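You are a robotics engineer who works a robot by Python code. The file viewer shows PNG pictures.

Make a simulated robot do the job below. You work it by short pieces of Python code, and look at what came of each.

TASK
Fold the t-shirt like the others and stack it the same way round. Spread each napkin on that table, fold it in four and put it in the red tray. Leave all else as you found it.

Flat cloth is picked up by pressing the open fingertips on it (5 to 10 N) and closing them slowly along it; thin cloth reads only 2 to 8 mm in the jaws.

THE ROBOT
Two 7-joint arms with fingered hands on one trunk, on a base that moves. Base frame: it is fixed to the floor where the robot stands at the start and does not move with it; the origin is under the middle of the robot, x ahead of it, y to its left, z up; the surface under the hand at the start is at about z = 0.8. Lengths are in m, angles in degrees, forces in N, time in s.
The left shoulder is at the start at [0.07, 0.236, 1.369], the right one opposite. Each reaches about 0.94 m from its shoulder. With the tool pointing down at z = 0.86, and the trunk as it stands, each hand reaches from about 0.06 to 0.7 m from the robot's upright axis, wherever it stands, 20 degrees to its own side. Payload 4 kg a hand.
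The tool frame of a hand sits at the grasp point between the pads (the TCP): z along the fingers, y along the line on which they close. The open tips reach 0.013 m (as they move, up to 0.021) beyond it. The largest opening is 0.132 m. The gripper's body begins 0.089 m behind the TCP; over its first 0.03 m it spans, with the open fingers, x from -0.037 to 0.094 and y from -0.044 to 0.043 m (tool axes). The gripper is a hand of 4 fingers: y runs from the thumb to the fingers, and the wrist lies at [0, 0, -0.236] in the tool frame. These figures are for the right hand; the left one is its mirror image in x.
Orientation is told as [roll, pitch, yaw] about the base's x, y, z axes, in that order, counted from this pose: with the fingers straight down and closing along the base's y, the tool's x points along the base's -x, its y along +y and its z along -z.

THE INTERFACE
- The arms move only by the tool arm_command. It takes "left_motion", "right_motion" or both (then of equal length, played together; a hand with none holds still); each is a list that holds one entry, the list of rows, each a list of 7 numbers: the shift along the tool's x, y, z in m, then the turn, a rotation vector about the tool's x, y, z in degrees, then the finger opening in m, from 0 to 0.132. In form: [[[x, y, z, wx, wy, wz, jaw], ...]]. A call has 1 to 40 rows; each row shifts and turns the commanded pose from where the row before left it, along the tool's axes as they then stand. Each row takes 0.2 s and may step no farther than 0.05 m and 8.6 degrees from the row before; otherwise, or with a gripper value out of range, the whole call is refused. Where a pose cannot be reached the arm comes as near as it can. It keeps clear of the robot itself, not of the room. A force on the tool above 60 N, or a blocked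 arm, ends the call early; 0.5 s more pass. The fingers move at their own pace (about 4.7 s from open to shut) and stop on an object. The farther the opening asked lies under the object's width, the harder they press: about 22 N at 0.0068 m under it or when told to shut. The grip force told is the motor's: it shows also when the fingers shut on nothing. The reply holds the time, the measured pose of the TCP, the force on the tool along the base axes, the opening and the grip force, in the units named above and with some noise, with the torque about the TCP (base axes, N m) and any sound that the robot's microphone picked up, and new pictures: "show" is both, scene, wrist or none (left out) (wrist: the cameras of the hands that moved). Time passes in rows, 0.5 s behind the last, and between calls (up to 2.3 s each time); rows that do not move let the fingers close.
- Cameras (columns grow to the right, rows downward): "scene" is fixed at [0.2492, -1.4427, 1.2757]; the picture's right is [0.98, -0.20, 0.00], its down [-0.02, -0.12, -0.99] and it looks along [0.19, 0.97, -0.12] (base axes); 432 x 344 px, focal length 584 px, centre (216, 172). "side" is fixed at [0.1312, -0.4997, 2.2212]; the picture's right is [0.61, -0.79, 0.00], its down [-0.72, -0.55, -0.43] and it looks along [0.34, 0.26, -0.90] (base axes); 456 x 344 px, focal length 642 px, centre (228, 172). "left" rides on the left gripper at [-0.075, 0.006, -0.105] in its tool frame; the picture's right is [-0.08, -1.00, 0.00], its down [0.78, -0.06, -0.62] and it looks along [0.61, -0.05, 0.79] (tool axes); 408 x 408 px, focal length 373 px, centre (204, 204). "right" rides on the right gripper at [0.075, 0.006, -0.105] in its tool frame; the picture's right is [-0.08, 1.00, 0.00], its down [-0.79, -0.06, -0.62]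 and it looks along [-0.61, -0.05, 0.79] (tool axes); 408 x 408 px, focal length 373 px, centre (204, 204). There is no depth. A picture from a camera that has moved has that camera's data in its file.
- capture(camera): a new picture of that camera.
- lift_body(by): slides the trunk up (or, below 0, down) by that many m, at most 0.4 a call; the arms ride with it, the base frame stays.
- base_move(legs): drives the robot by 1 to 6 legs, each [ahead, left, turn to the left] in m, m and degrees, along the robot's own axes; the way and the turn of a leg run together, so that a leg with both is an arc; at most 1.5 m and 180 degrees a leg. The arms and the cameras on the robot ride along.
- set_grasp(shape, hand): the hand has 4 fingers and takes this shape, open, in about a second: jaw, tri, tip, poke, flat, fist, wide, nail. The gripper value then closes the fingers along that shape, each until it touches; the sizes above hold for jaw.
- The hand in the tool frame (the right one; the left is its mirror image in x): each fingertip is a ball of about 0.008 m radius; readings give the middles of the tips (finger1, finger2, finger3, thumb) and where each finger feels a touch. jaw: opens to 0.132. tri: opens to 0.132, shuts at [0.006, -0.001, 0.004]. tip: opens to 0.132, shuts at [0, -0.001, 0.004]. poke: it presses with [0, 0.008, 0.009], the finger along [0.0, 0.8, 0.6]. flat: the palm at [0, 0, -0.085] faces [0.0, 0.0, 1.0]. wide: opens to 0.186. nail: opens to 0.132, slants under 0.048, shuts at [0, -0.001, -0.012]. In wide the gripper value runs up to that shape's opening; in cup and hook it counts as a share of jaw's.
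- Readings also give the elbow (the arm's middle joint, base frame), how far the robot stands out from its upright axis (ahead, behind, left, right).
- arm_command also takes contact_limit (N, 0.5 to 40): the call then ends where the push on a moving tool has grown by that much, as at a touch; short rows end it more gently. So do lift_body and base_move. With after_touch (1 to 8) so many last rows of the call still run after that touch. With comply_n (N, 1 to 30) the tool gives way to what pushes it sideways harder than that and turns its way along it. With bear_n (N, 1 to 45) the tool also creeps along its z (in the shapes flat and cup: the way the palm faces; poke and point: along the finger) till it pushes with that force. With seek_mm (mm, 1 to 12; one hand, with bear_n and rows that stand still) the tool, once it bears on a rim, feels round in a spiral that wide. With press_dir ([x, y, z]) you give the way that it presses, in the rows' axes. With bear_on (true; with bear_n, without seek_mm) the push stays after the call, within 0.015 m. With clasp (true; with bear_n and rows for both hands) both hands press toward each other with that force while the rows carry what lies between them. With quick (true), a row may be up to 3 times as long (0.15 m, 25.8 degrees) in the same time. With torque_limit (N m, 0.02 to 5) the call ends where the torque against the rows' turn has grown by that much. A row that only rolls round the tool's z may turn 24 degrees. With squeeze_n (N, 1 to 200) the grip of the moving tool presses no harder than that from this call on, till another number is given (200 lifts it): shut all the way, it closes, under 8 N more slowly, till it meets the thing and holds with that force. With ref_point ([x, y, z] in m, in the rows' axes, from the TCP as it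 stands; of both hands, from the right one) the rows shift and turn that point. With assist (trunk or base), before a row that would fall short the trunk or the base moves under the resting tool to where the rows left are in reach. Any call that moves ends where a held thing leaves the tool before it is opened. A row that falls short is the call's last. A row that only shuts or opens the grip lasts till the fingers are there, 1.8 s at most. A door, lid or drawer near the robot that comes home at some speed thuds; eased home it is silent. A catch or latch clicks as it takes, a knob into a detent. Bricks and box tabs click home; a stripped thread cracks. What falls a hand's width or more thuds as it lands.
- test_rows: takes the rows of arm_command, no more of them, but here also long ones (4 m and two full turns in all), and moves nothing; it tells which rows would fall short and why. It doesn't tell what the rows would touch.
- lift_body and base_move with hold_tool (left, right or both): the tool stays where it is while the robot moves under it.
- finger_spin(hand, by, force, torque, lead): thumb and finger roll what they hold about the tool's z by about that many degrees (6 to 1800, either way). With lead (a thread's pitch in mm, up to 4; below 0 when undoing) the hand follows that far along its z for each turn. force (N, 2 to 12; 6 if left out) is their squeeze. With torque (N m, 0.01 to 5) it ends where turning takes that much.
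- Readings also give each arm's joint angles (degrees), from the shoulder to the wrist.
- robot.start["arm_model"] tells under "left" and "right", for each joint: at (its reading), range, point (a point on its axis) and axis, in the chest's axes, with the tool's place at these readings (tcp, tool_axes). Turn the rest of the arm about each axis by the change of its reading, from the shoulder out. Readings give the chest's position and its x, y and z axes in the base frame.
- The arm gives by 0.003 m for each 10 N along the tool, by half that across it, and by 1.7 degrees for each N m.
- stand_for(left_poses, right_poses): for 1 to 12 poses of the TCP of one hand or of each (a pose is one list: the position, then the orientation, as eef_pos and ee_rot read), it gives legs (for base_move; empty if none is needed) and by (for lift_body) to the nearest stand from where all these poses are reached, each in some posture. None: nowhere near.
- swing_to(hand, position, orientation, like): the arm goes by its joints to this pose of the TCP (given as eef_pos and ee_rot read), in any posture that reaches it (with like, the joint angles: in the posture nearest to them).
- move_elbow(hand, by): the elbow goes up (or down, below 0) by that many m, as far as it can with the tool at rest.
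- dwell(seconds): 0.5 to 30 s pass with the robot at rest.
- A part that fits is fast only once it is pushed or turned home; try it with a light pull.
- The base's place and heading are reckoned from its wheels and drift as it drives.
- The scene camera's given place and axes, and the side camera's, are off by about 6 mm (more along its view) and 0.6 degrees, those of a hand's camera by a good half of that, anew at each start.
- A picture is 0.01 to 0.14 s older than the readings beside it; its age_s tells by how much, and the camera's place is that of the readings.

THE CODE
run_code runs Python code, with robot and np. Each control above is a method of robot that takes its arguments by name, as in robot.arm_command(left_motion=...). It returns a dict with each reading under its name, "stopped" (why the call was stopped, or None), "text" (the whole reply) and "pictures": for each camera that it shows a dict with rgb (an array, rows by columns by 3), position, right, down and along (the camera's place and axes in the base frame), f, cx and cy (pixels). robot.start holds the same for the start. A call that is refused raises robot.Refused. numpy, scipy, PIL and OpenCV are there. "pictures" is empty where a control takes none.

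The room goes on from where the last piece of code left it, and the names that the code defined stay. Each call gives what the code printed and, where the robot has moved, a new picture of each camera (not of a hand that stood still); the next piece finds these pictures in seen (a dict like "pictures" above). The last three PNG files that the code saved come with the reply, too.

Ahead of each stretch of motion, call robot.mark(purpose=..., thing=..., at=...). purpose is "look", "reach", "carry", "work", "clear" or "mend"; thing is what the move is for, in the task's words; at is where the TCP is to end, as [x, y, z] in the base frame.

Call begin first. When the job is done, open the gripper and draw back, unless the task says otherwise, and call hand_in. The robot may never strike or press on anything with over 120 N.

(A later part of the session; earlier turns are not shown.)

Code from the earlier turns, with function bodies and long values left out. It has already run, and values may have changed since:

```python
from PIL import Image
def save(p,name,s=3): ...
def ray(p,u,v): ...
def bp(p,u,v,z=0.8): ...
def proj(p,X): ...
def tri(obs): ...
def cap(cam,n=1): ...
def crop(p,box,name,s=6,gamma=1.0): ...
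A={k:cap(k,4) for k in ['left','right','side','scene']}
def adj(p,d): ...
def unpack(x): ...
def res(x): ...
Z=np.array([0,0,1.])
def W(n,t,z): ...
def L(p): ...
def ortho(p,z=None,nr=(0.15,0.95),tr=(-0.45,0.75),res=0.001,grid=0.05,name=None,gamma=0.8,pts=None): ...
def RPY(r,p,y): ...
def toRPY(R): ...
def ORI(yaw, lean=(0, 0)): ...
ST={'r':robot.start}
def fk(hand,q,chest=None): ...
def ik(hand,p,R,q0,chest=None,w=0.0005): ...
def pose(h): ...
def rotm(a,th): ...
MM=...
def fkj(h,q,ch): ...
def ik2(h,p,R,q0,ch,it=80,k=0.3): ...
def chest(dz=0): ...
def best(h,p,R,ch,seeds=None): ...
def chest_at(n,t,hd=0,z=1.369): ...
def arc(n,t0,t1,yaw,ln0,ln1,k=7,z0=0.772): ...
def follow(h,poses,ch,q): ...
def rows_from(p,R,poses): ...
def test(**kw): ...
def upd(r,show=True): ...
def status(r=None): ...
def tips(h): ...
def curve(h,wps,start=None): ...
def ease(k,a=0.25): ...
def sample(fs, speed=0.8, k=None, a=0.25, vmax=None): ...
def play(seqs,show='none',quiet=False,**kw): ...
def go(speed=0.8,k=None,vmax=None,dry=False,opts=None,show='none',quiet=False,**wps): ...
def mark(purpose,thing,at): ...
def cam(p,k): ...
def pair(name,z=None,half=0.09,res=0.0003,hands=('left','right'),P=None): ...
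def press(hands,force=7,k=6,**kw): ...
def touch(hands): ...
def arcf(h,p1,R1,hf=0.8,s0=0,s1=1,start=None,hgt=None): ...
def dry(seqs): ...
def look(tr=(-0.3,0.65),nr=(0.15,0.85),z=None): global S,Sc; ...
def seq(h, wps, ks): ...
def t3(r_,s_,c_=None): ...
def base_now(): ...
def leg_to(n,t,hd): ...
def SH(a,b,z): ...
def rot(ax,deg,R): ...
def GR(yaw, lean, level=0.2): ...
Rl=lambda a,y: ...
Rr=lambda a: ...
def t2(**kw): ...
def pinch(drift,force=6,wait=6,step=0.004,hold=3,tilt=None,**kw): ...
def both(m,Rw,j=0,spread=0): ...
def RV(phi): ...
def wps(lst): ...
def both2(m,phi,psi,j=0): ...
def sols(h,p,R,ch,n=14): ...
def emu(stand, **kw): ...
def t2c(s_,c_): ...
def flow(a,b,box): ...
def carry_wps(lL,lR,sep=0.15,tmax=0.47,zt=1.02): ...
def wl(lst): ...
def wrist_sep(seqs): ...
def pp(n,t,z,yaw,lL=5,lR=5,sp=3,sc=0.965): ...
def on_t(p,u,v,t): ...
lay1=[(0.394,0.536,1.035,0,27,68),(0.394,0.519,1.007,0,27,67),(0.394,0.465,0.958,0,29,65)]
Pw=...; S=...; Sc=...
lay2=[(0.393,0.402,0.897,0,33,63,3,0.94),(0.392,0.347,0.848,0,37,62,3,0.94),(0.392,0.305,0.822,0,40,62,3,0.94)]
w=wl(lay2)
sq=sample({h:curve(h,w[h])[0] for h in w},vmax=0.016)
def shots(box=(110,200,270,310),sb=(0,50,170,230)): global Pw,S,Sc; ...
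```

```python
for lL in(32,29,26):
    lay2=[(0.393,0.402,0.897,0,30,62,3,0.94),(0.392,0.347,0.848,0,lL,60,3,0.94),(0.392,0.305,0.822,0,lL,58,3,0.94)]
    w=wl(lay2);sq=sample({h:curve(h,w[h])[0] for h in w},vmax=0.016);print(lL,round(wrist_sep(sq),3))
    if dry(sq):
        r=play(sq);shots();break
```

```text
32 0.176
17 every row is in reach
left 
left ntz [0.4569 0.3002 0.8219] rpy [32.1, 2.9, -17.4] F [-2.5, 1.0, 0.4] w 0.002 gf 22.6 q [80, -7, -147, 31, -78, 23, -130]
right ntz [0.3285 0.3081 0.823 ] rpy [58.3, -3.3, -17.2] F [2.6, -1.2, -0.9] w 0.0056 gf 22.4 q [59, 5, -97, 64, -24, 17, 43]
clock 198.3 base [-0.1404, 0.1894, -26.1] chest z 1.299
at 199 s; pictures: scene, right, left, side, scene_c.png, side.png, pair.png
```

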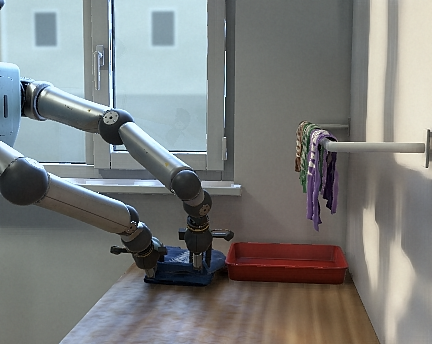

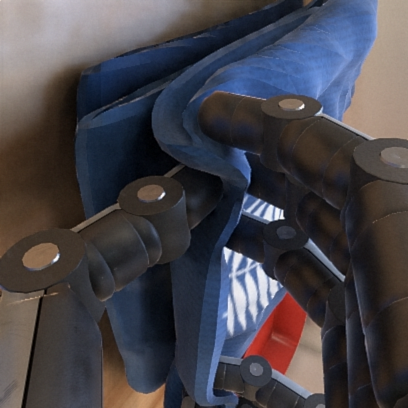

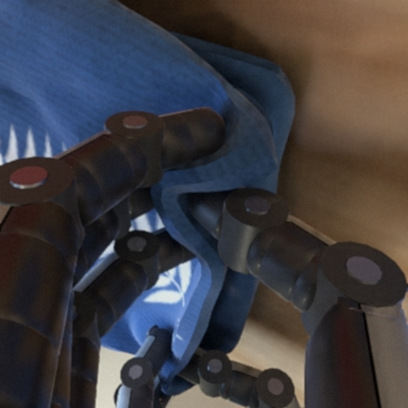

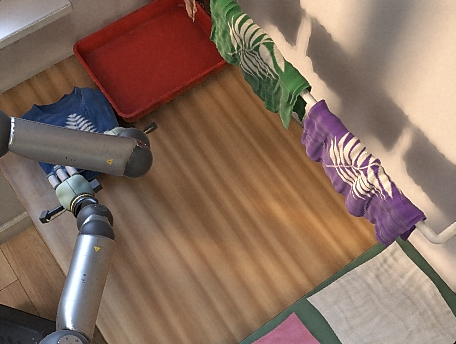

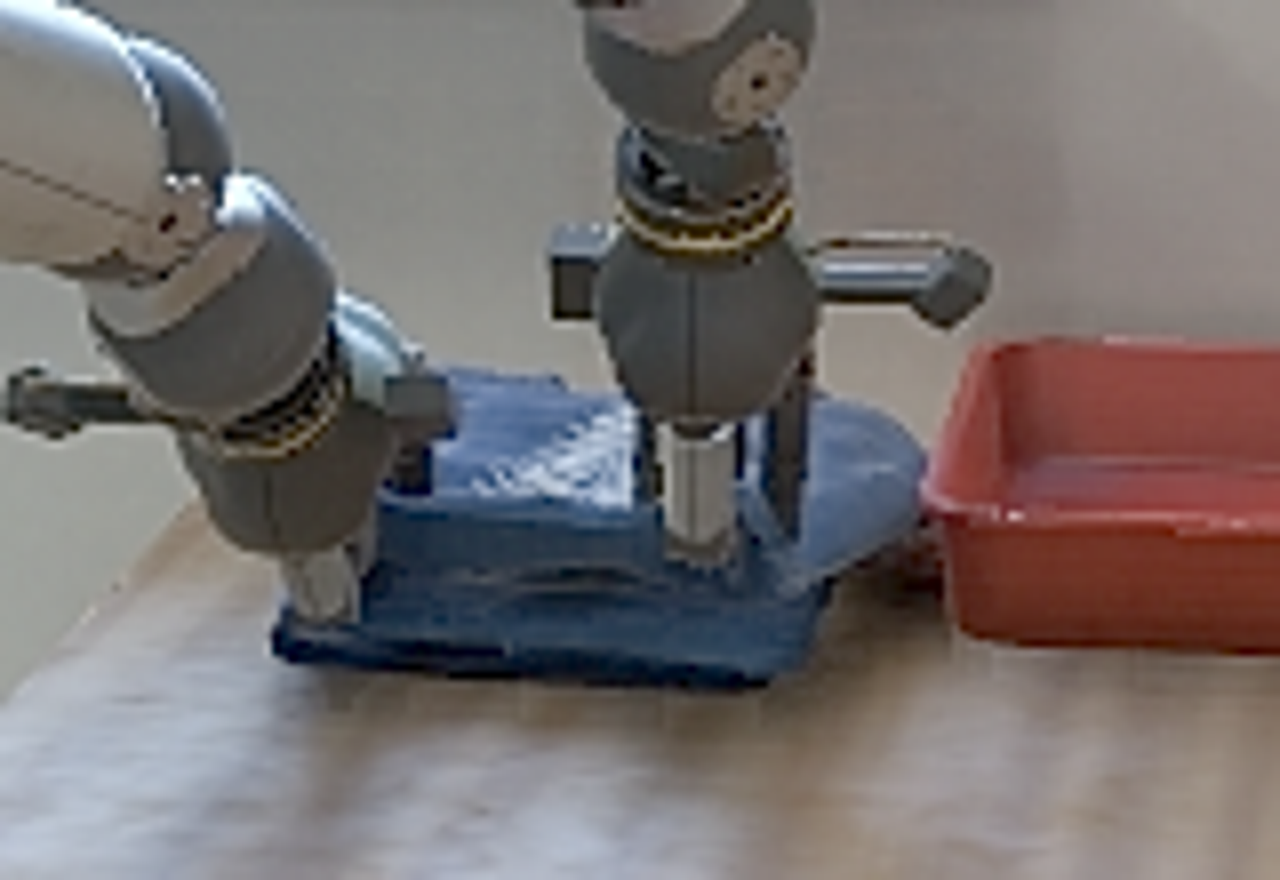

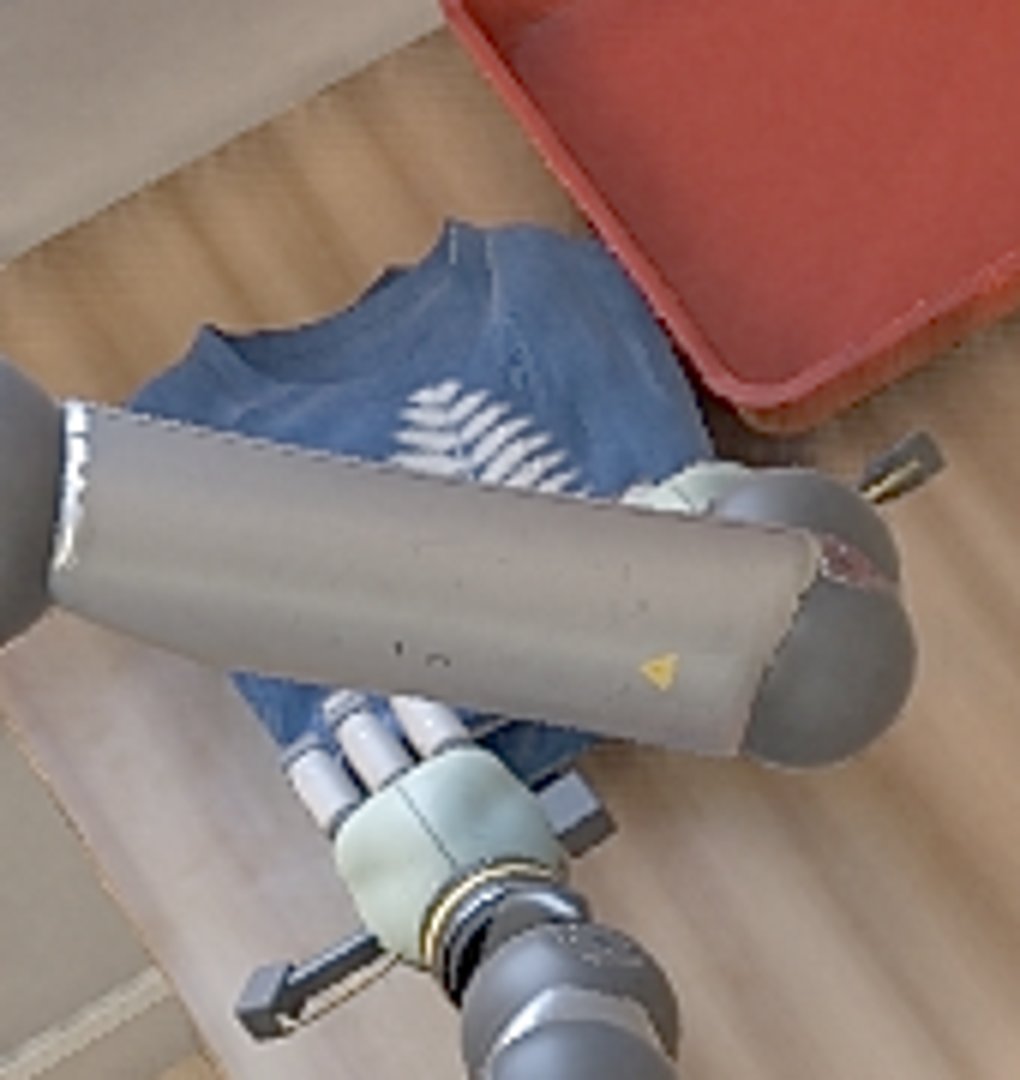

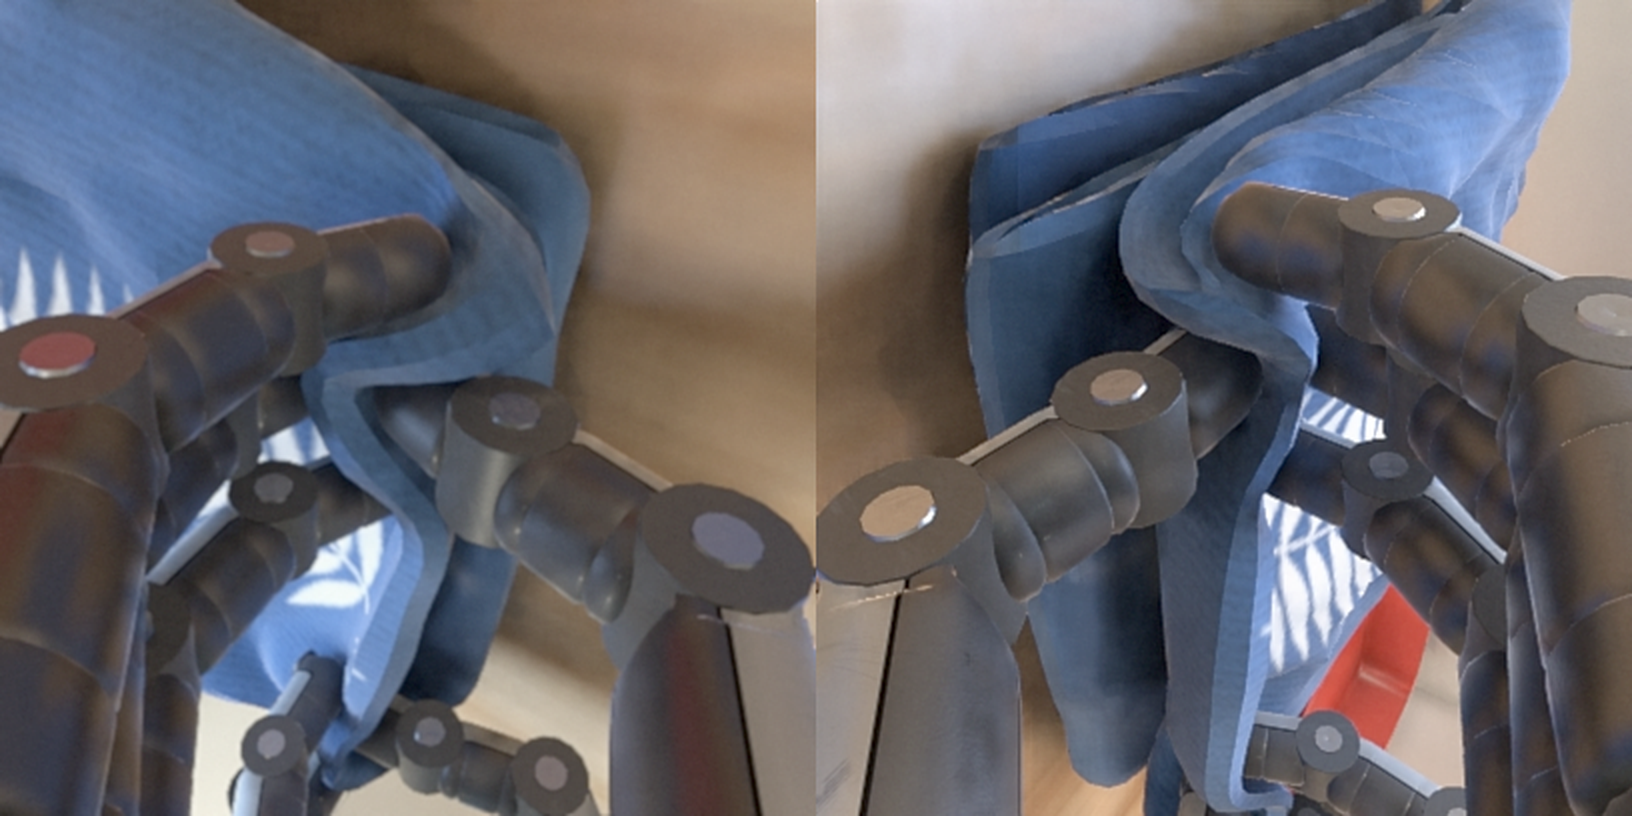

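```python
a=ortho(S,z=0.82,nr=(0.2,0.6),tr=(0.2,0.64),res=0.0006,gamma=0.6)
print(type(A),list(A.keys()) if isinstance(A,dict) else '')
b=ortho(cam(A['side'],'side'),z=0.79,nr=(0.2,0.6),tr=(0.2,0.64),res=0.0006,gamma=0.6)
Image.fromarray(np.hstack([a,b])).save('o_side.png')
```

```text
<class 'dict'> ['left', 'right', 'side', 'scene']
at 199 s; pictures: o_side.png
```

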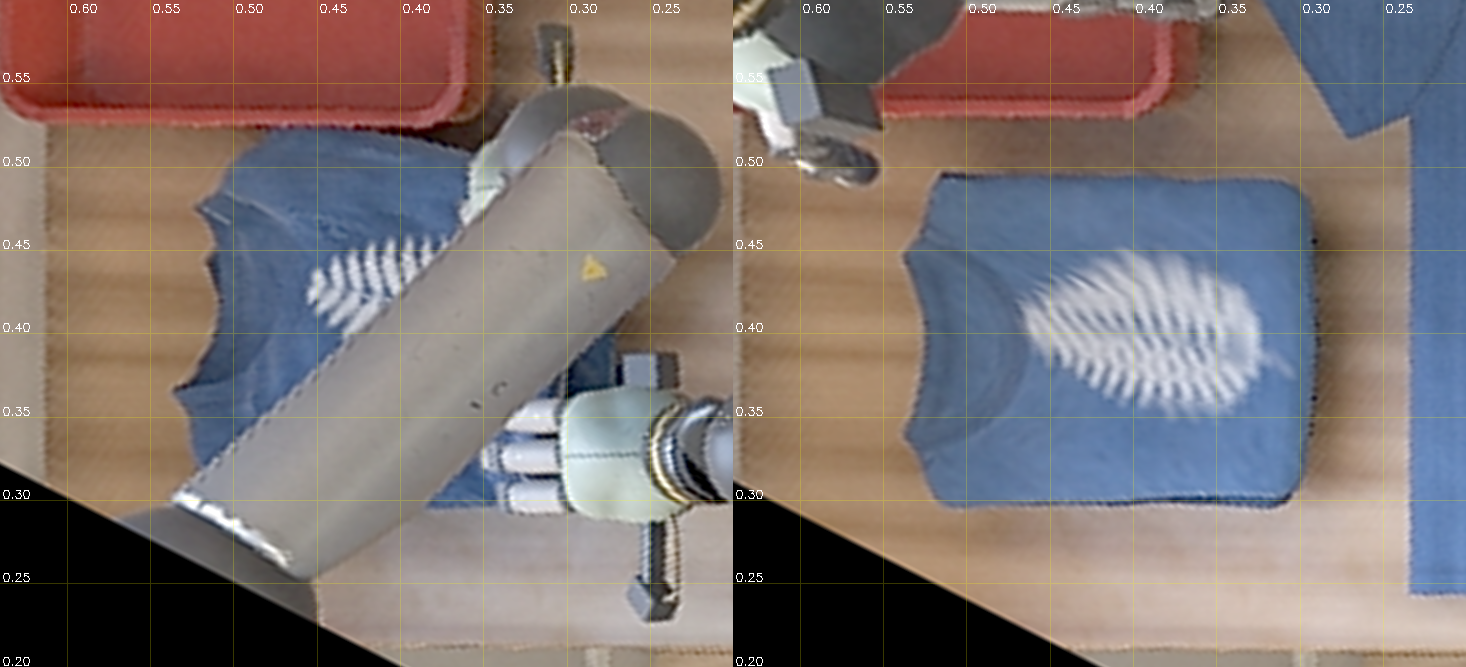

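```python
sq={}
for h in('left','right'):
    p,R=pose(h);p1=p-0.004*Z
    sq[h]=seq(h,[(p1,R,0.012),(p1-0.003*R[:,2],R,0.036),(p1-0.04*R[:,2],R,0.042),(p1-0.075*R[:,2]+0.015*Z,R,0.042)],[2,5,4,3])
mark('clear','t-shirt',sq['right'][-1][0])
if dry(sq):
    r=play(sq);shots()
```

```text
14 every row is in reach
left 
left ntz [0.4597 0.26   0.8974] rpy [32.0, 2.9, -17.4] F [-0.6, -0.3, 0.1] w 0.0403 gf 0.1 q [90, -10, -146, 37, -84, 27, -129]
right ntz [0.3256 0.2441 0.8735] rpy [58.2, -2.9, -17.2] F [0.9, -0.6, -0.9] w 0.0419 gf 0.0 q [64, 17, -96, 79, -27, 16, 47]
clock 203.8 base [-0.1405, 0.1894, -26.1] chest z 1.2993
at 204 s; pictures: scene, right, left, side, scene_c.png, side.png, pair.png
```

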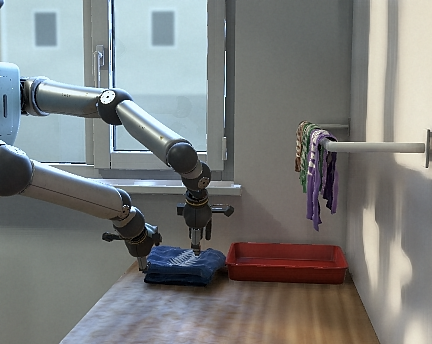

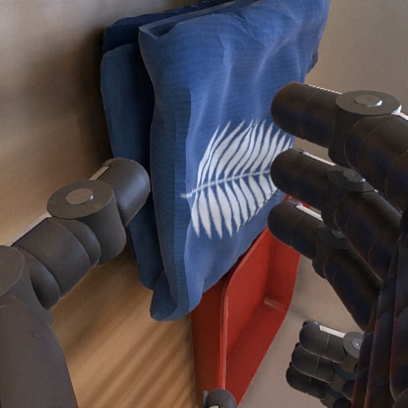

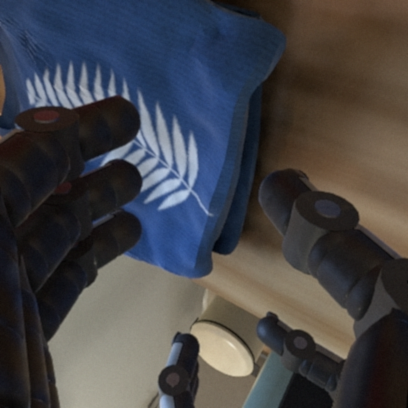

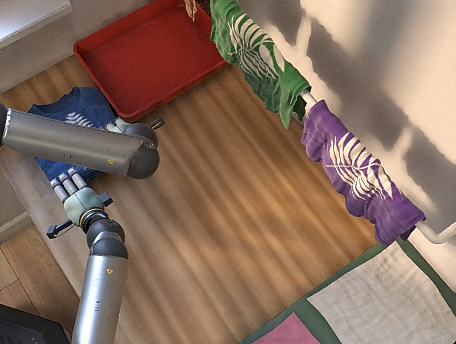

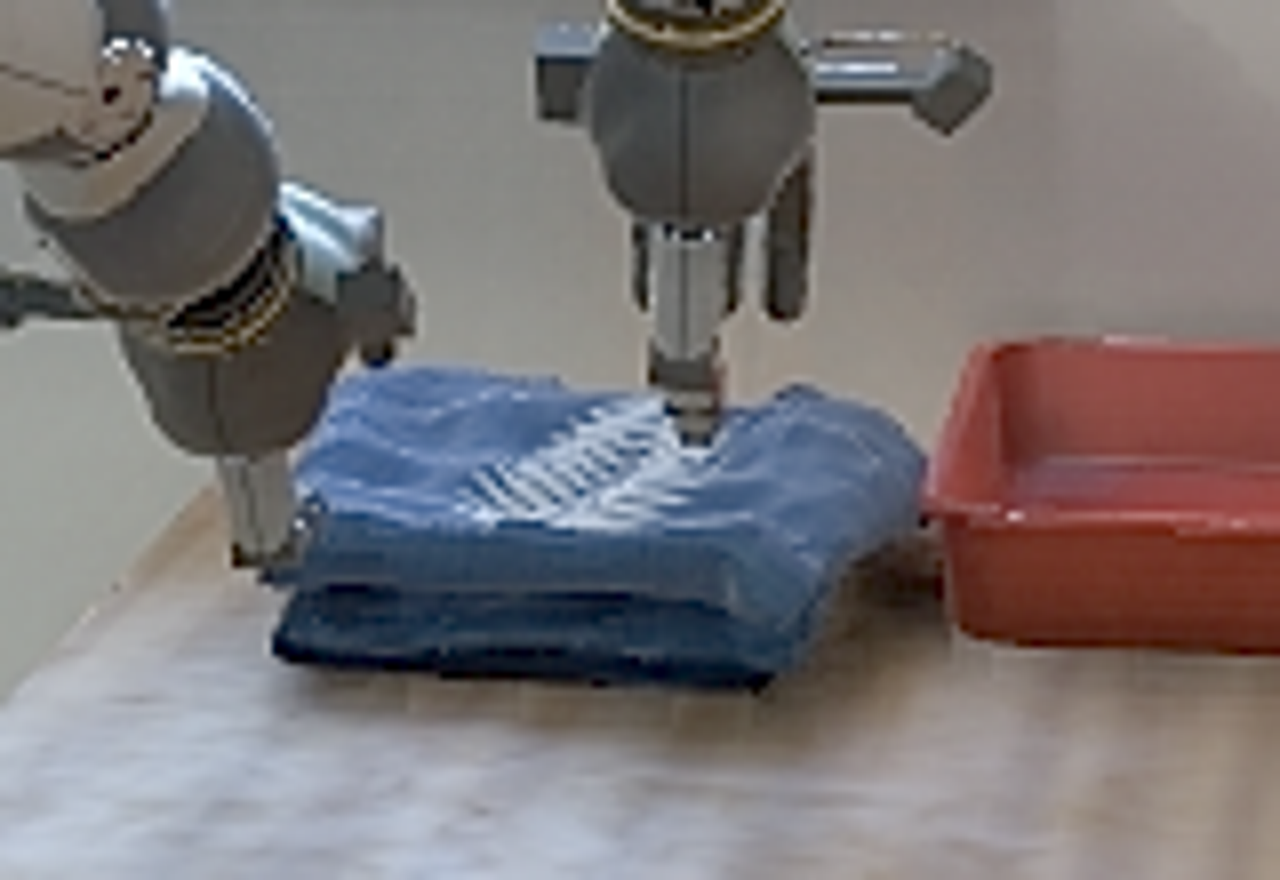

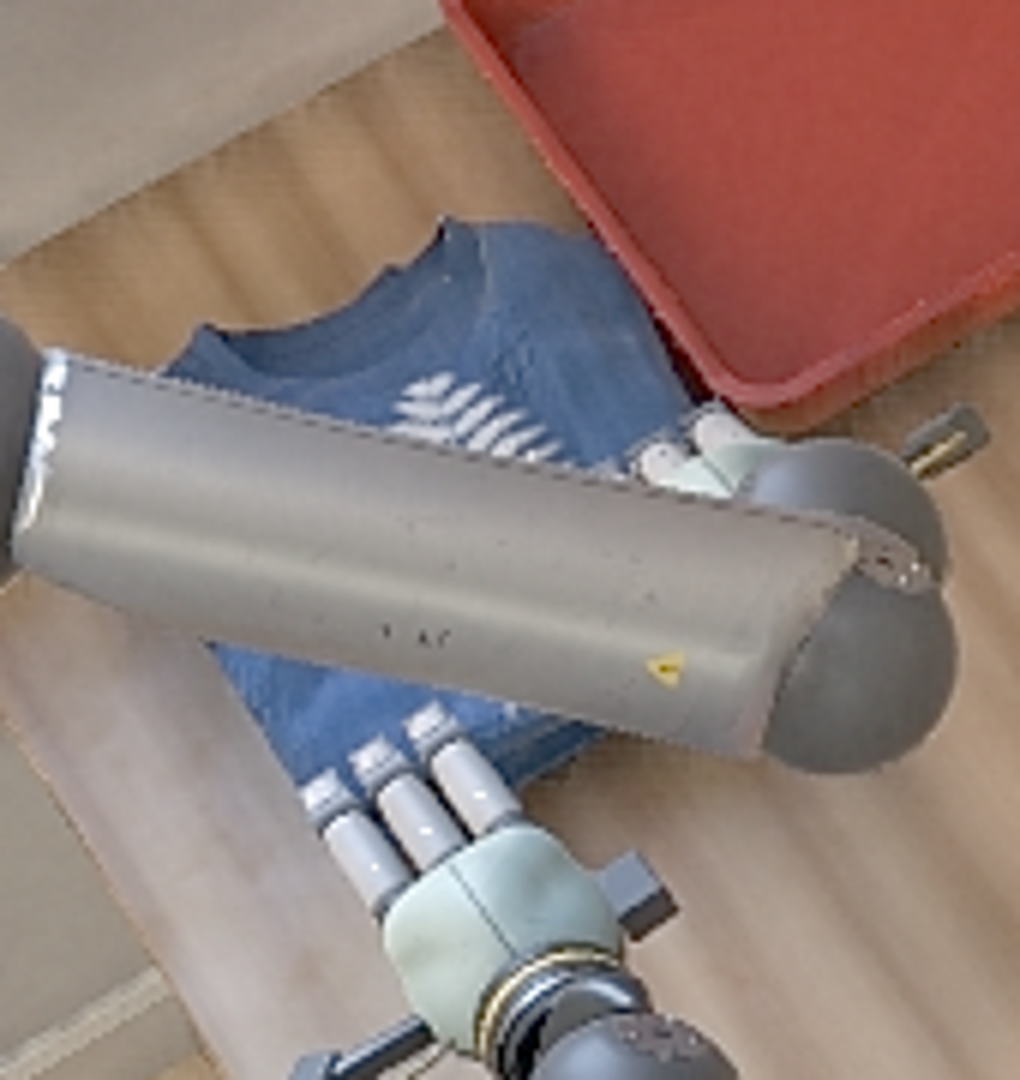

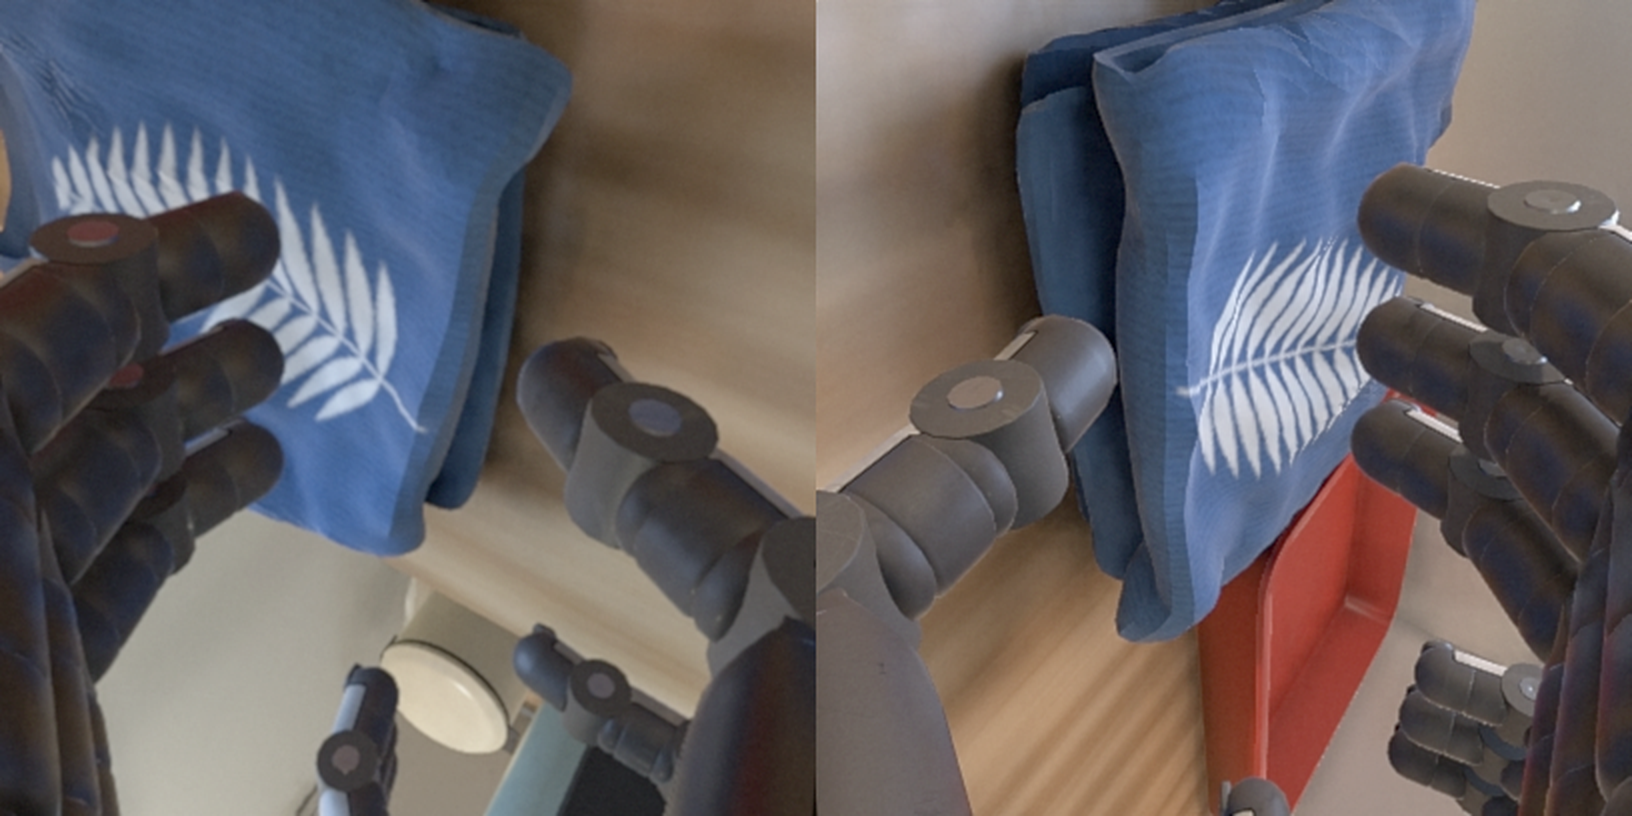

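```python
print(ST['r']['text'])
print({h:MM[h]['rg'].tolist() for h in MM})
print([ (k,v) for k,v in robot.start.items() if 'stand' in k or 'out' in k])
S=cam(cap('side',5),'side');Sc=cam(cap('scene',5),'scene')
crop(S,(170,0,456,260),'side.png',5,0.8);crop(Sc,(280,110,360,240),'scene_c.png',9,0.7)
Image.fromarray(np.hstack([A['left']['rgb'],A['right']['rgb']])).resize((1632,816),Image.LANCZOS).save('pair.png')
```

```text
clock: 203.8
left_eef_pos: [0.516, 0.1124, 0.8974]
left_ee_rot: [32.0, 2.9, -17.4]
left_force: [-0.6, -0.3, 0.1]
left_ft_torque: [0.04, -0.06, -0.05]
left_grip_width: 0.0403
left_gripper_force: 0.1
left_shape: jaw
left_fingertips: [[-0.0228, 0.0269, 0.0056], [0.0006, 0.028, 0.0054], [0.0237, 0.0283, 0.0043], [0.0002, -0.03, 0.004]]
left_joint angles: [89.5, -10.0, -145.8, 37.2, -83.5, 27.3, -129.0]
left_elbow: [0.295, 0.1541, 1.2701]
right_eef_pos: [0.3832, 0.1369, 0.8735]
right_ee_rot: [58.2, -2.9, -17.2]
right_force: [0.9, -0.6, -0.9]
right_ft_torque: [0.16, 0.04, 0.14]
right_grip_width: 0.0419
right_gripper_force: 0.0
right_shape: jaw
right_fingertips: [[0.0231, 0.0275, 0.0064], [0.0005, 0.0291, 0.0047], [-0.0228, 0.0281, 0.0064], [0.0, -0.031, 0.0029]]
right_joint angles: [63.8, 17.1, -95.7, 79.1, -26.7, 16.2, 46.6]
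right_elbow: [0.061, -0.2501, 1.146]
left joints allow a turn about the tool's z of: [40.0, -300.0]
right joints allow a turn about the tool's z of: [170.0, -250.0]
trunk travel left (down, up): [-0.779, 0.161]
robot x, y, heading: [-0.1405, 0.1894, -26.1]
stands out: [0.74, 0.29, 0.3, 0.38]
chest position: [-0.1368, 0.1874, 1.2993]
chest axes: [[0.8991, -0.4378, -0.0042], [0.4378, 0.8991, 0.0006], [0.0036, -0.0023, 1.0]]
stops so far: 1
{'left': [[-66.0, 170.0], [-23.0, 147.0], [-147.0, 147.0], [2.0, 144.0], [-84.0, 84.0], [-115.0, 115.0], [-172.0, 172.0]], 'right': [[-66.0, 170.0], [-23.0, 147.0], [-147.0, 147.0], [2.0, 144.0], [-84.0, 84.0], [-115.0, 115.0], [-172.0, 172.0]]}
[('stands out', [0.59, 0.29, 0.31, 0.63])]
at 204 s; pictures: side.png, scene_c.png, pair.png
```

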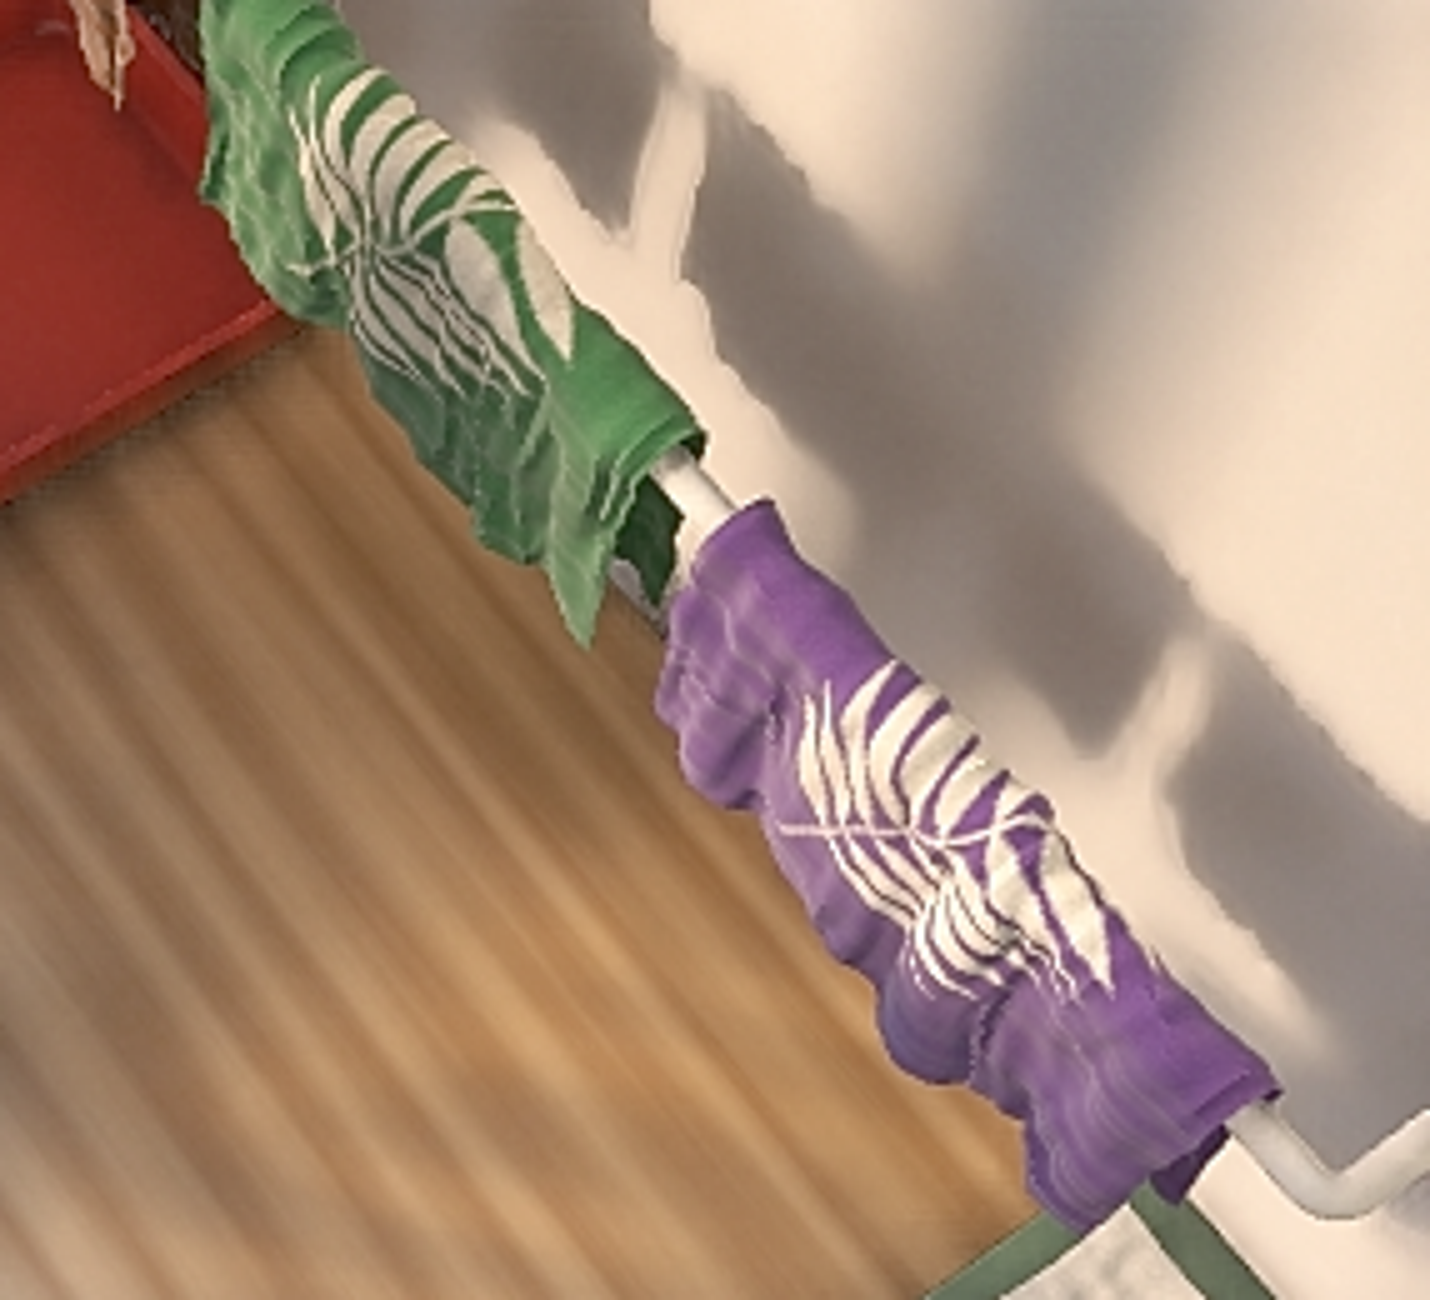

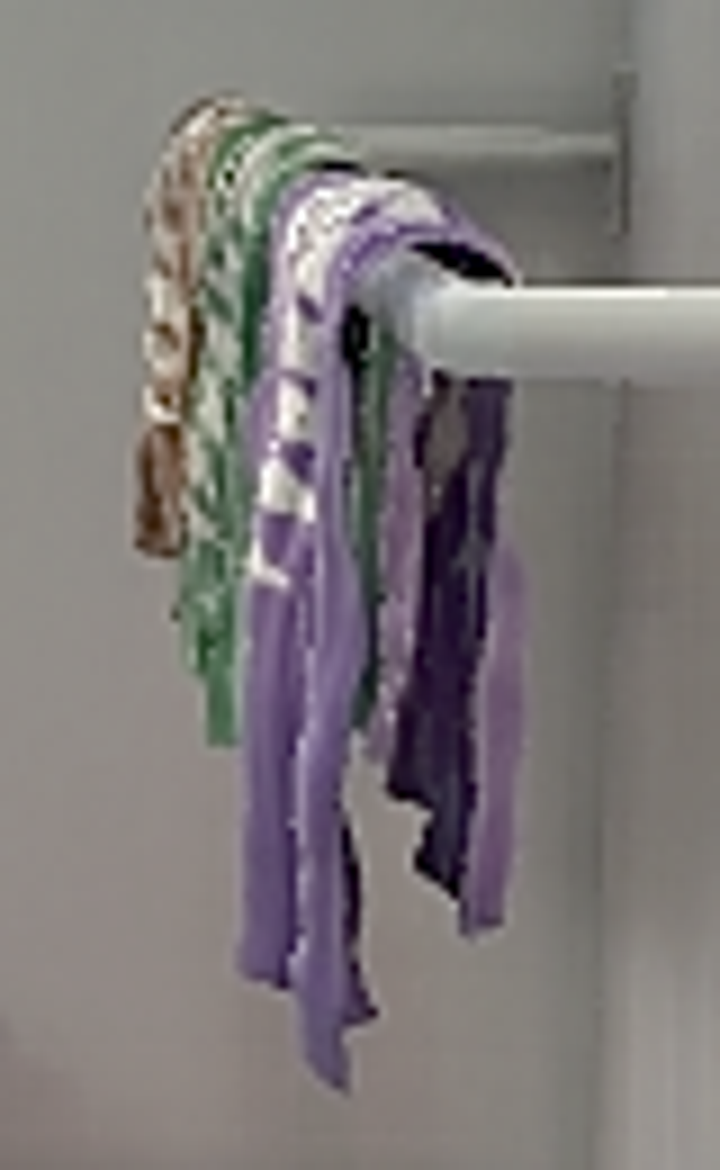

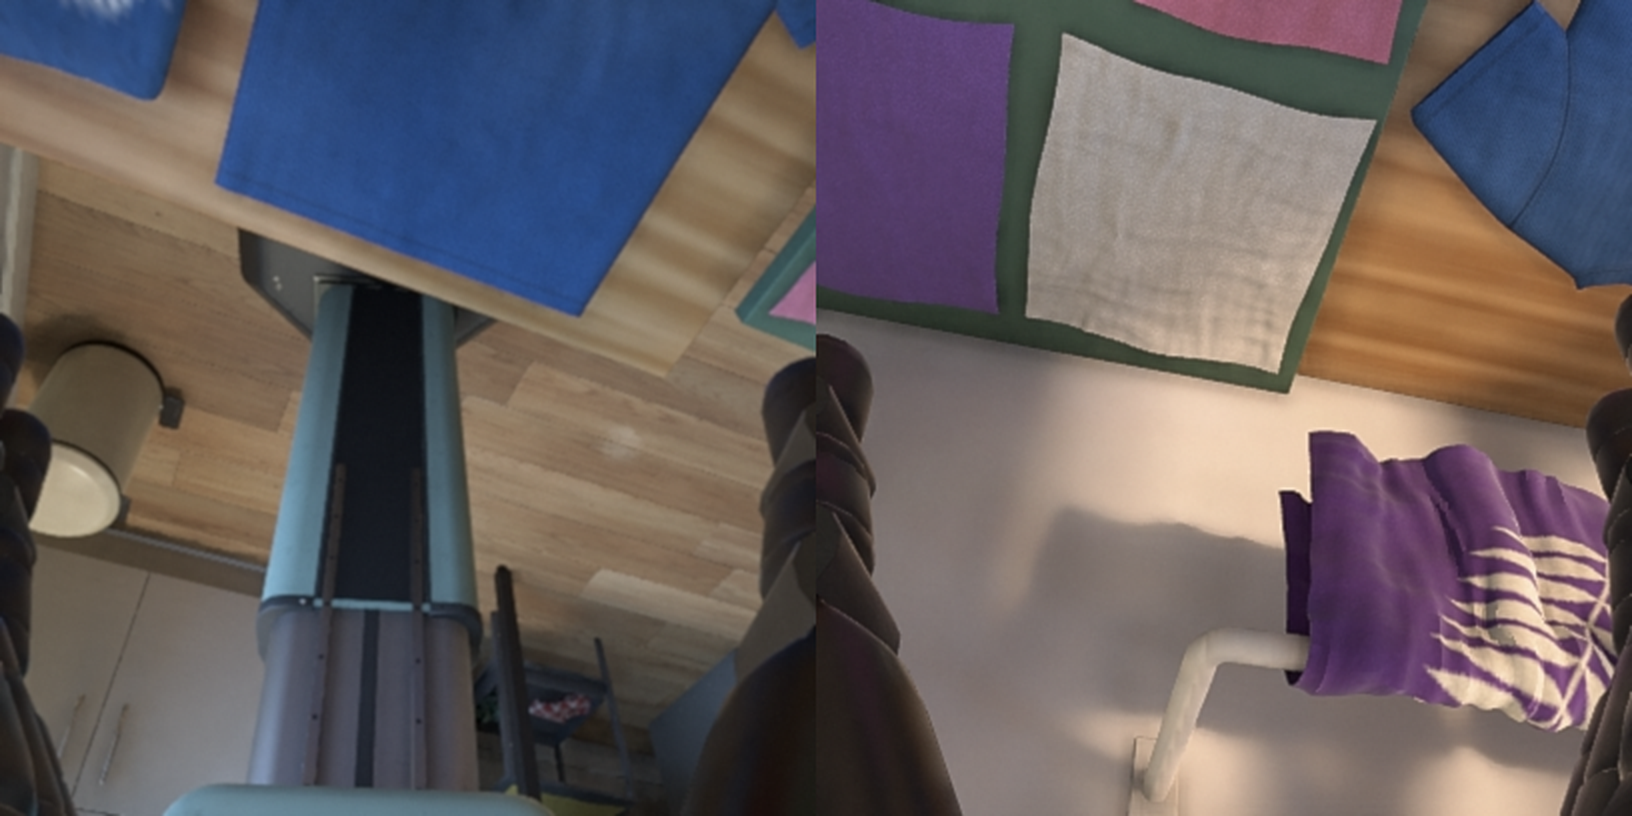

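```python
X,e=tri([(Sc,304.6,192.8),(S,287.0,129.4)]);print('green front right',L(X).round(3),e)
X,e=tri([(Sc,318.0,231.3),(S,387,246.5)]);print('purple front right',L(X).round(3),e)
for nm,(u,v) in {'g left':(211,40),'g l2':(222,56),'g r2':(279,113),'p left':(301,141),'p l2':(314,160),'p r2':(376,238),'b right':(193.6,21.6)}.items():
    print(nm,[L(bp(S,u,v,z)).round(3).tolist() for z in(1.05,1.07)])
def FW(az,pitch,roll=0): return GR(-90+az,roll,90+pitch)
print(L(FW(0,35).T).round(2))
def chain(h,wps,ch,q0,k=0.1,show=True):
    q=np.array(q0,float);out=[]
    for nm,p,R in wps:
        q,e,P,mg=ik2(h,p,R,q,ch,k=k);out.append((q,e,P,mg))
        if show:print(' ',h[0],nm.ljust(8),q.round().astype(int),'e%.3f'%e,'elb',L(P[3]).round(2),'wr',L(p-0.236*R[:,2]).round(2),'mg',round(mg))
    return out
def napwps(sg,tc,ts,az=0,pit=35):
    return [('pre',W(0.64,tc+sg*0.125,1.01),FW(az,pit)),('grasp',W(0.725,tc+sg*0.125,1.075),FW(az,pit)),('pull',W(0.5,(tc+ts)/2+sg*0.125,1.14),FW(az/2,0)),('hang',W(0.65,ts+sg*0.125,1.07),FW(0,-15)),
      ('laid',W(0.38,ts+sg*0.125,0.79),FW(0,-50)),('ridge',W(0.52,ts+sg*0.115,0.775),FW(0,-90)),('up',W(0.56,ts+sg*0.115,0.93),FW(0,-70)),('fold',W(0.41,ts+sg*0.115,0.79),FW(0,-50))]
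for st in[(-0.04,0.12,0,1.30),(-0.04,0.12,0,1.2),(0.0,0.12,0,1.25)]:
    print(st);ch=chest_at(*st)
    for h,sg in(('left',1),('right',-1)):
        chain(h,napwps(sg,0.175,0.09),ch,[40,20,-30,80,0,0,100])
```

```text
green front right [0.737 0.004 1.082] [array([-0.,  0.]), array([ 0.1, -0. ])]
purple front right [ 0.745 -0.299  1.061] [array([-0.2,  0.1]), array([ 0.2, -0.1])]
g left [[0.751, 0.295, 1.05], [0.743, 0.283, 1.07]]
g l2 [[0.746, 0.246, 1.05], [0.738, 0.234, 1.07]]
g r2 [[0.76, 0.057, 1.05], [0.752, 0.049, 1.07]]
p left [[0.756, -0.022, 1.05], [0.748, -0.029, 1.07]]
p l2 [[0.751, -0.072, 1.05], [0.743, -0.078, 1.07]]
p r2 [[0.743, -0.272, 1.05], [0.735, -0.275, 1.07]]
b right [[0.748, 0.36, 1.05], [0.74, 0.347, 1.07]]
[[-0.    1.    0.  ]
 [-0.57 -0.    0.82]
 [ 0.82  0.    0.57]]
(-0.04, 0.12, 0, 1.3)
  l pre      [ 14  10 -36  68  48  36  28] e0.000 elb [0.14 0.4  0.97] wr [0.45 0.3  0.87] mg 33
  l grasp    [ 27   8 -34  62  42  30  27] e0.000 elb [0.21 0.39 1.  ] wr [0.53 0.3  0.94] mg 31
  l pull     [ -3  13 -41 139  51 -32 -23] e0.000 elb [0.03 0.42 0.96] wr [0.26 0.26 1.14] mg 5
  l hang     [ 22  12 -42 109  45 -51  -2] e0.000 elb [0.18 0.41 0.99] wr [0.42 0.21 1.13] mg 35
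  l laid     [-12  15 -49 116  59 -54 -10] e0.000 elb [-0.03  0.42  0.96] wr [0.23 0.21 0.97] mg 25
  l ridge    [ 23  -5 -26  73  38 -99 -12] e0.000 elb [0.19 0.31 1.  ] wr [0.52 0.2  1.01] mg 16
  l up       [  26    4  -34   99   30 -104    4] e0.000 elb [0.21 0.37 1.  ] wr [0.48 0.2  1.15] mg 11
  l fold     [ 14  29 -77 112  60 -68  19] e0.000 elb [0.11 0.5  0.99] wr [0.26 0.2  0.97] mg 24
  r pre      [ 18  -2 -40  60  51  39  22] e0.000 elb [ 0.15 -0.08  0.98] wr [0.45 0.05 0.87] mg 21
  r grasp    [ 30  -4 -37  52  46  33  22] e0.000 elb [ 0.22 -0.07  1.02] wr [0.53 0.05 0.94] mg 19
  r pull     [ -3  10 -43 137  53 -30 -26] e0.000 elb [ 0.03 -0.15  0.95] wr [0.26 0.01 1.14] mg 7
  r hang     [ 17  19 -33 113  30 -51   9] e0.000 elb [ 0.15 -0.21  0.99] wr [ 0.42 -0.04  1.13] mg 31
  r laid     [-12  31 -47 121  44 -58  12] e0.000 elb [-0.02 -0.27  0.99] wr [ 0.23 -0.03  0.97] mg 23
  r ridge    [  19   -3  -12   80    9 -100    3] e0.000 elb [ 0.17 -0.09  0.98] wr [ 0.52 -0.02  1.01] mg 15
  r up       [  21    3  -19  104   15 -104    4] e0.000 elb [ 0.18 -0.12  0.99] wr [ 0.48 -0.02  1.15] mg 11
  r fold     [ -4  32 -52 118  40 -61  20] e0.000 elb [ 0.02 -0.28  0.99] wr [ 0.26 -0.03  0.97] mg 26
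(-0.04, 0.12, 0, 1.2)
  l pre      [ 16  19 -40  89  47  19  21] e0.000 elb [0.14 0.45 0.88] wr [0.45 0.3  0.87] mg 37
  l grasp    [ 29  15 -37  79  40  14  22] e0.000 elb [0.21 0.43 0.91] wr [0.53 0.3  0.94] mg 38
  l pull     [  8  -6 -39 144  64 -46 -55] e0.018 elb [0.1  0.3  0.86] wr [0.26 0.26 1.14] mg 0
  l hang     [ 32   7 -42 113  59 -63 -19] e0.000 elb [0.23 0.38 0.92] wr [0.42 0.21 1.13] mg 25
  l laid     [-21 -14 -36 131  75 -51 -62] e0.000 elb [-0.07  0.26  0.88] wr [0.23 0.21 0.97] mg 9
  l ridge    [  49  -23   16  118   84   24 -131] e0.669 elb [0.29 0.23 1.01] wr [0.52 0.2  1.01] mg 0
  l up       [  47  -23   -8  105   84   10 -122] e0.521 elb [0.28 0.22 1.01] wr [0.48 0.2  1.15] mg 0
  l fold     [-15 -15 -35 126  77 -52 -62] e0.000 elb [-0.03  0.25  0.87] wr [0.26 0.2  0.97] mg 7
  r pre      [ 19   7 -46  82  50  21  13] e0.000 elb [ 0.16 -0.13  0.88] wr [0.45 0.05 0.87] mg 30
  r grasp    [ 33   4 -44  72  46  15  17] e0.000 elb [ 0.23 -0.11  0.92] wr [0.53 0.05 0.94] mg 27
  r pull     [  8  -9 -42 144  66 -42 -57] e0.003 elb [ 0.1  -0.04  0.87] wr [0.26 0.01 1.14] mg 0
  r hang     [ 25  12 -28 119  35 -65  -5] e0.000 elb [ 0.2  -0.17  0.9 ] wr [ 0.42 -0.04  1.13] mg 25
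  r laid     [  45   54 -102  137   30  -81   67] e0.000 elb [ 0.18 -0.38  1.04] wr [ 0.23 -0.03  0.97] mg 7
  r ridge    [  24    2  -19   91   22 -115   -3] e0.001 elb [ 0.2  -0.11  0.9 ] wr [ 0.52 -0.02  1.01] mg 0
  r up       [  30    3  -18  108   13 -115    6] e0.015 elb [ 0.23 -0.12  0.92] wr [ 0.48 -0.02  1.15] mg 0
  r fold     [ 20  49 -67 133  13 -81  62] e0.000 elb [ 0.12 -0.36  0.97] wr [ 0.26 -0.03  0.97] mg 11
(0.0, 0.12, 0, 1.25)
  l pre      [  8  17 -38  88  47  27  21] e0.000 elb [0.14 0.44 0.92] wr [0.45 0.3  0.87] mg 37
  l grasp    [ 21  15 -36  82  41  20  20] e0.000 elb [0.21 0.43 0.94] wr [0.53 0.3  0.94] mg 38
  l pull     [ -6   4 -44 144  57 -35 -43] e0.049 elb [0.06 0.36 0.9 ] wr [0.26 0.26 1.14] mg 0
  l hang     [ 20   5 -40 119  59 -55 -24] e0.000 elb [0.21 0.37 0.93] wr [0.42 0.21 1.13] mg 25
  l laid     [-26   1 -42 128  65 -48 -37] e0.000 elb [-0.07  0.34  0.93] wr [0.23 0.21 0.97] mg 16
  l ridge    [  43  -23   26  109   84   -2 -135] e0.562 elb [0.31 0.23 1.03] wr [0.52 0.2  1.01] mg 0
  l up       [  40  -23   -9  109   84   -1 -127] e0.486 elb [0.29 0.22 1.03] wr [0.48 0.2  1.15] mg 0
  l fold     [-21  -1 -41 124  66 -50 -38] e0.000 elb [-0.03  0.33  0.92] wr [0.26 0.2  0.97] mg 18
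  r pre      [ 12   5 -45  81  50  29  13] e0.000 elb [ 0.16 -0.12  0.92] wr [0.45 0.05 0.87] mg 28
  r grasp    [ 25   3 -43  75  46  21  15] e0.000 elb [ 0.23 -0.11  0.94] wr [0.53 0.05 0.94] mg 26
  r pull     [ -5   0 -47 144  59 -32 -46] e0.033 elb [ 0.06 -0.09  0.9 ] wr [0.26 0.01 1.14] mg 0
  r hang     [ 16  15 -32 124  41 -59  -7] e0.000 elb [ 0.19 -0.19  0.93] wr [ 0.42 -0.04  1.13] mg 20
  r laid     [-24  20 -41 133  59 -56 -18] e0.000 elb [-0.05 -0.21  0.94] wr [ 0.23 -0.03  0.97] mg 11
  r ridge    [  17    4  -23   94   30 -111   -7] e0.000 elb [ 0.19 -0.13  0.93] wr [ 0.52 -0.02  1.01] mg 4
  r up       [  22    8  -24  114   20 -114    5] e0.000 elb [ 0.22 -0.15  0.94] wr [ 0.48 -0.02  1.15] mg 1
  r fold     [  5  36 -70 128  75 -67  -1] e0.000 elb [ 0.1  -0.29  0.95] wr [ 0.26 -0.03  0.97] mg 9
at 204 s; pictures: none, as the robot has not moved
```

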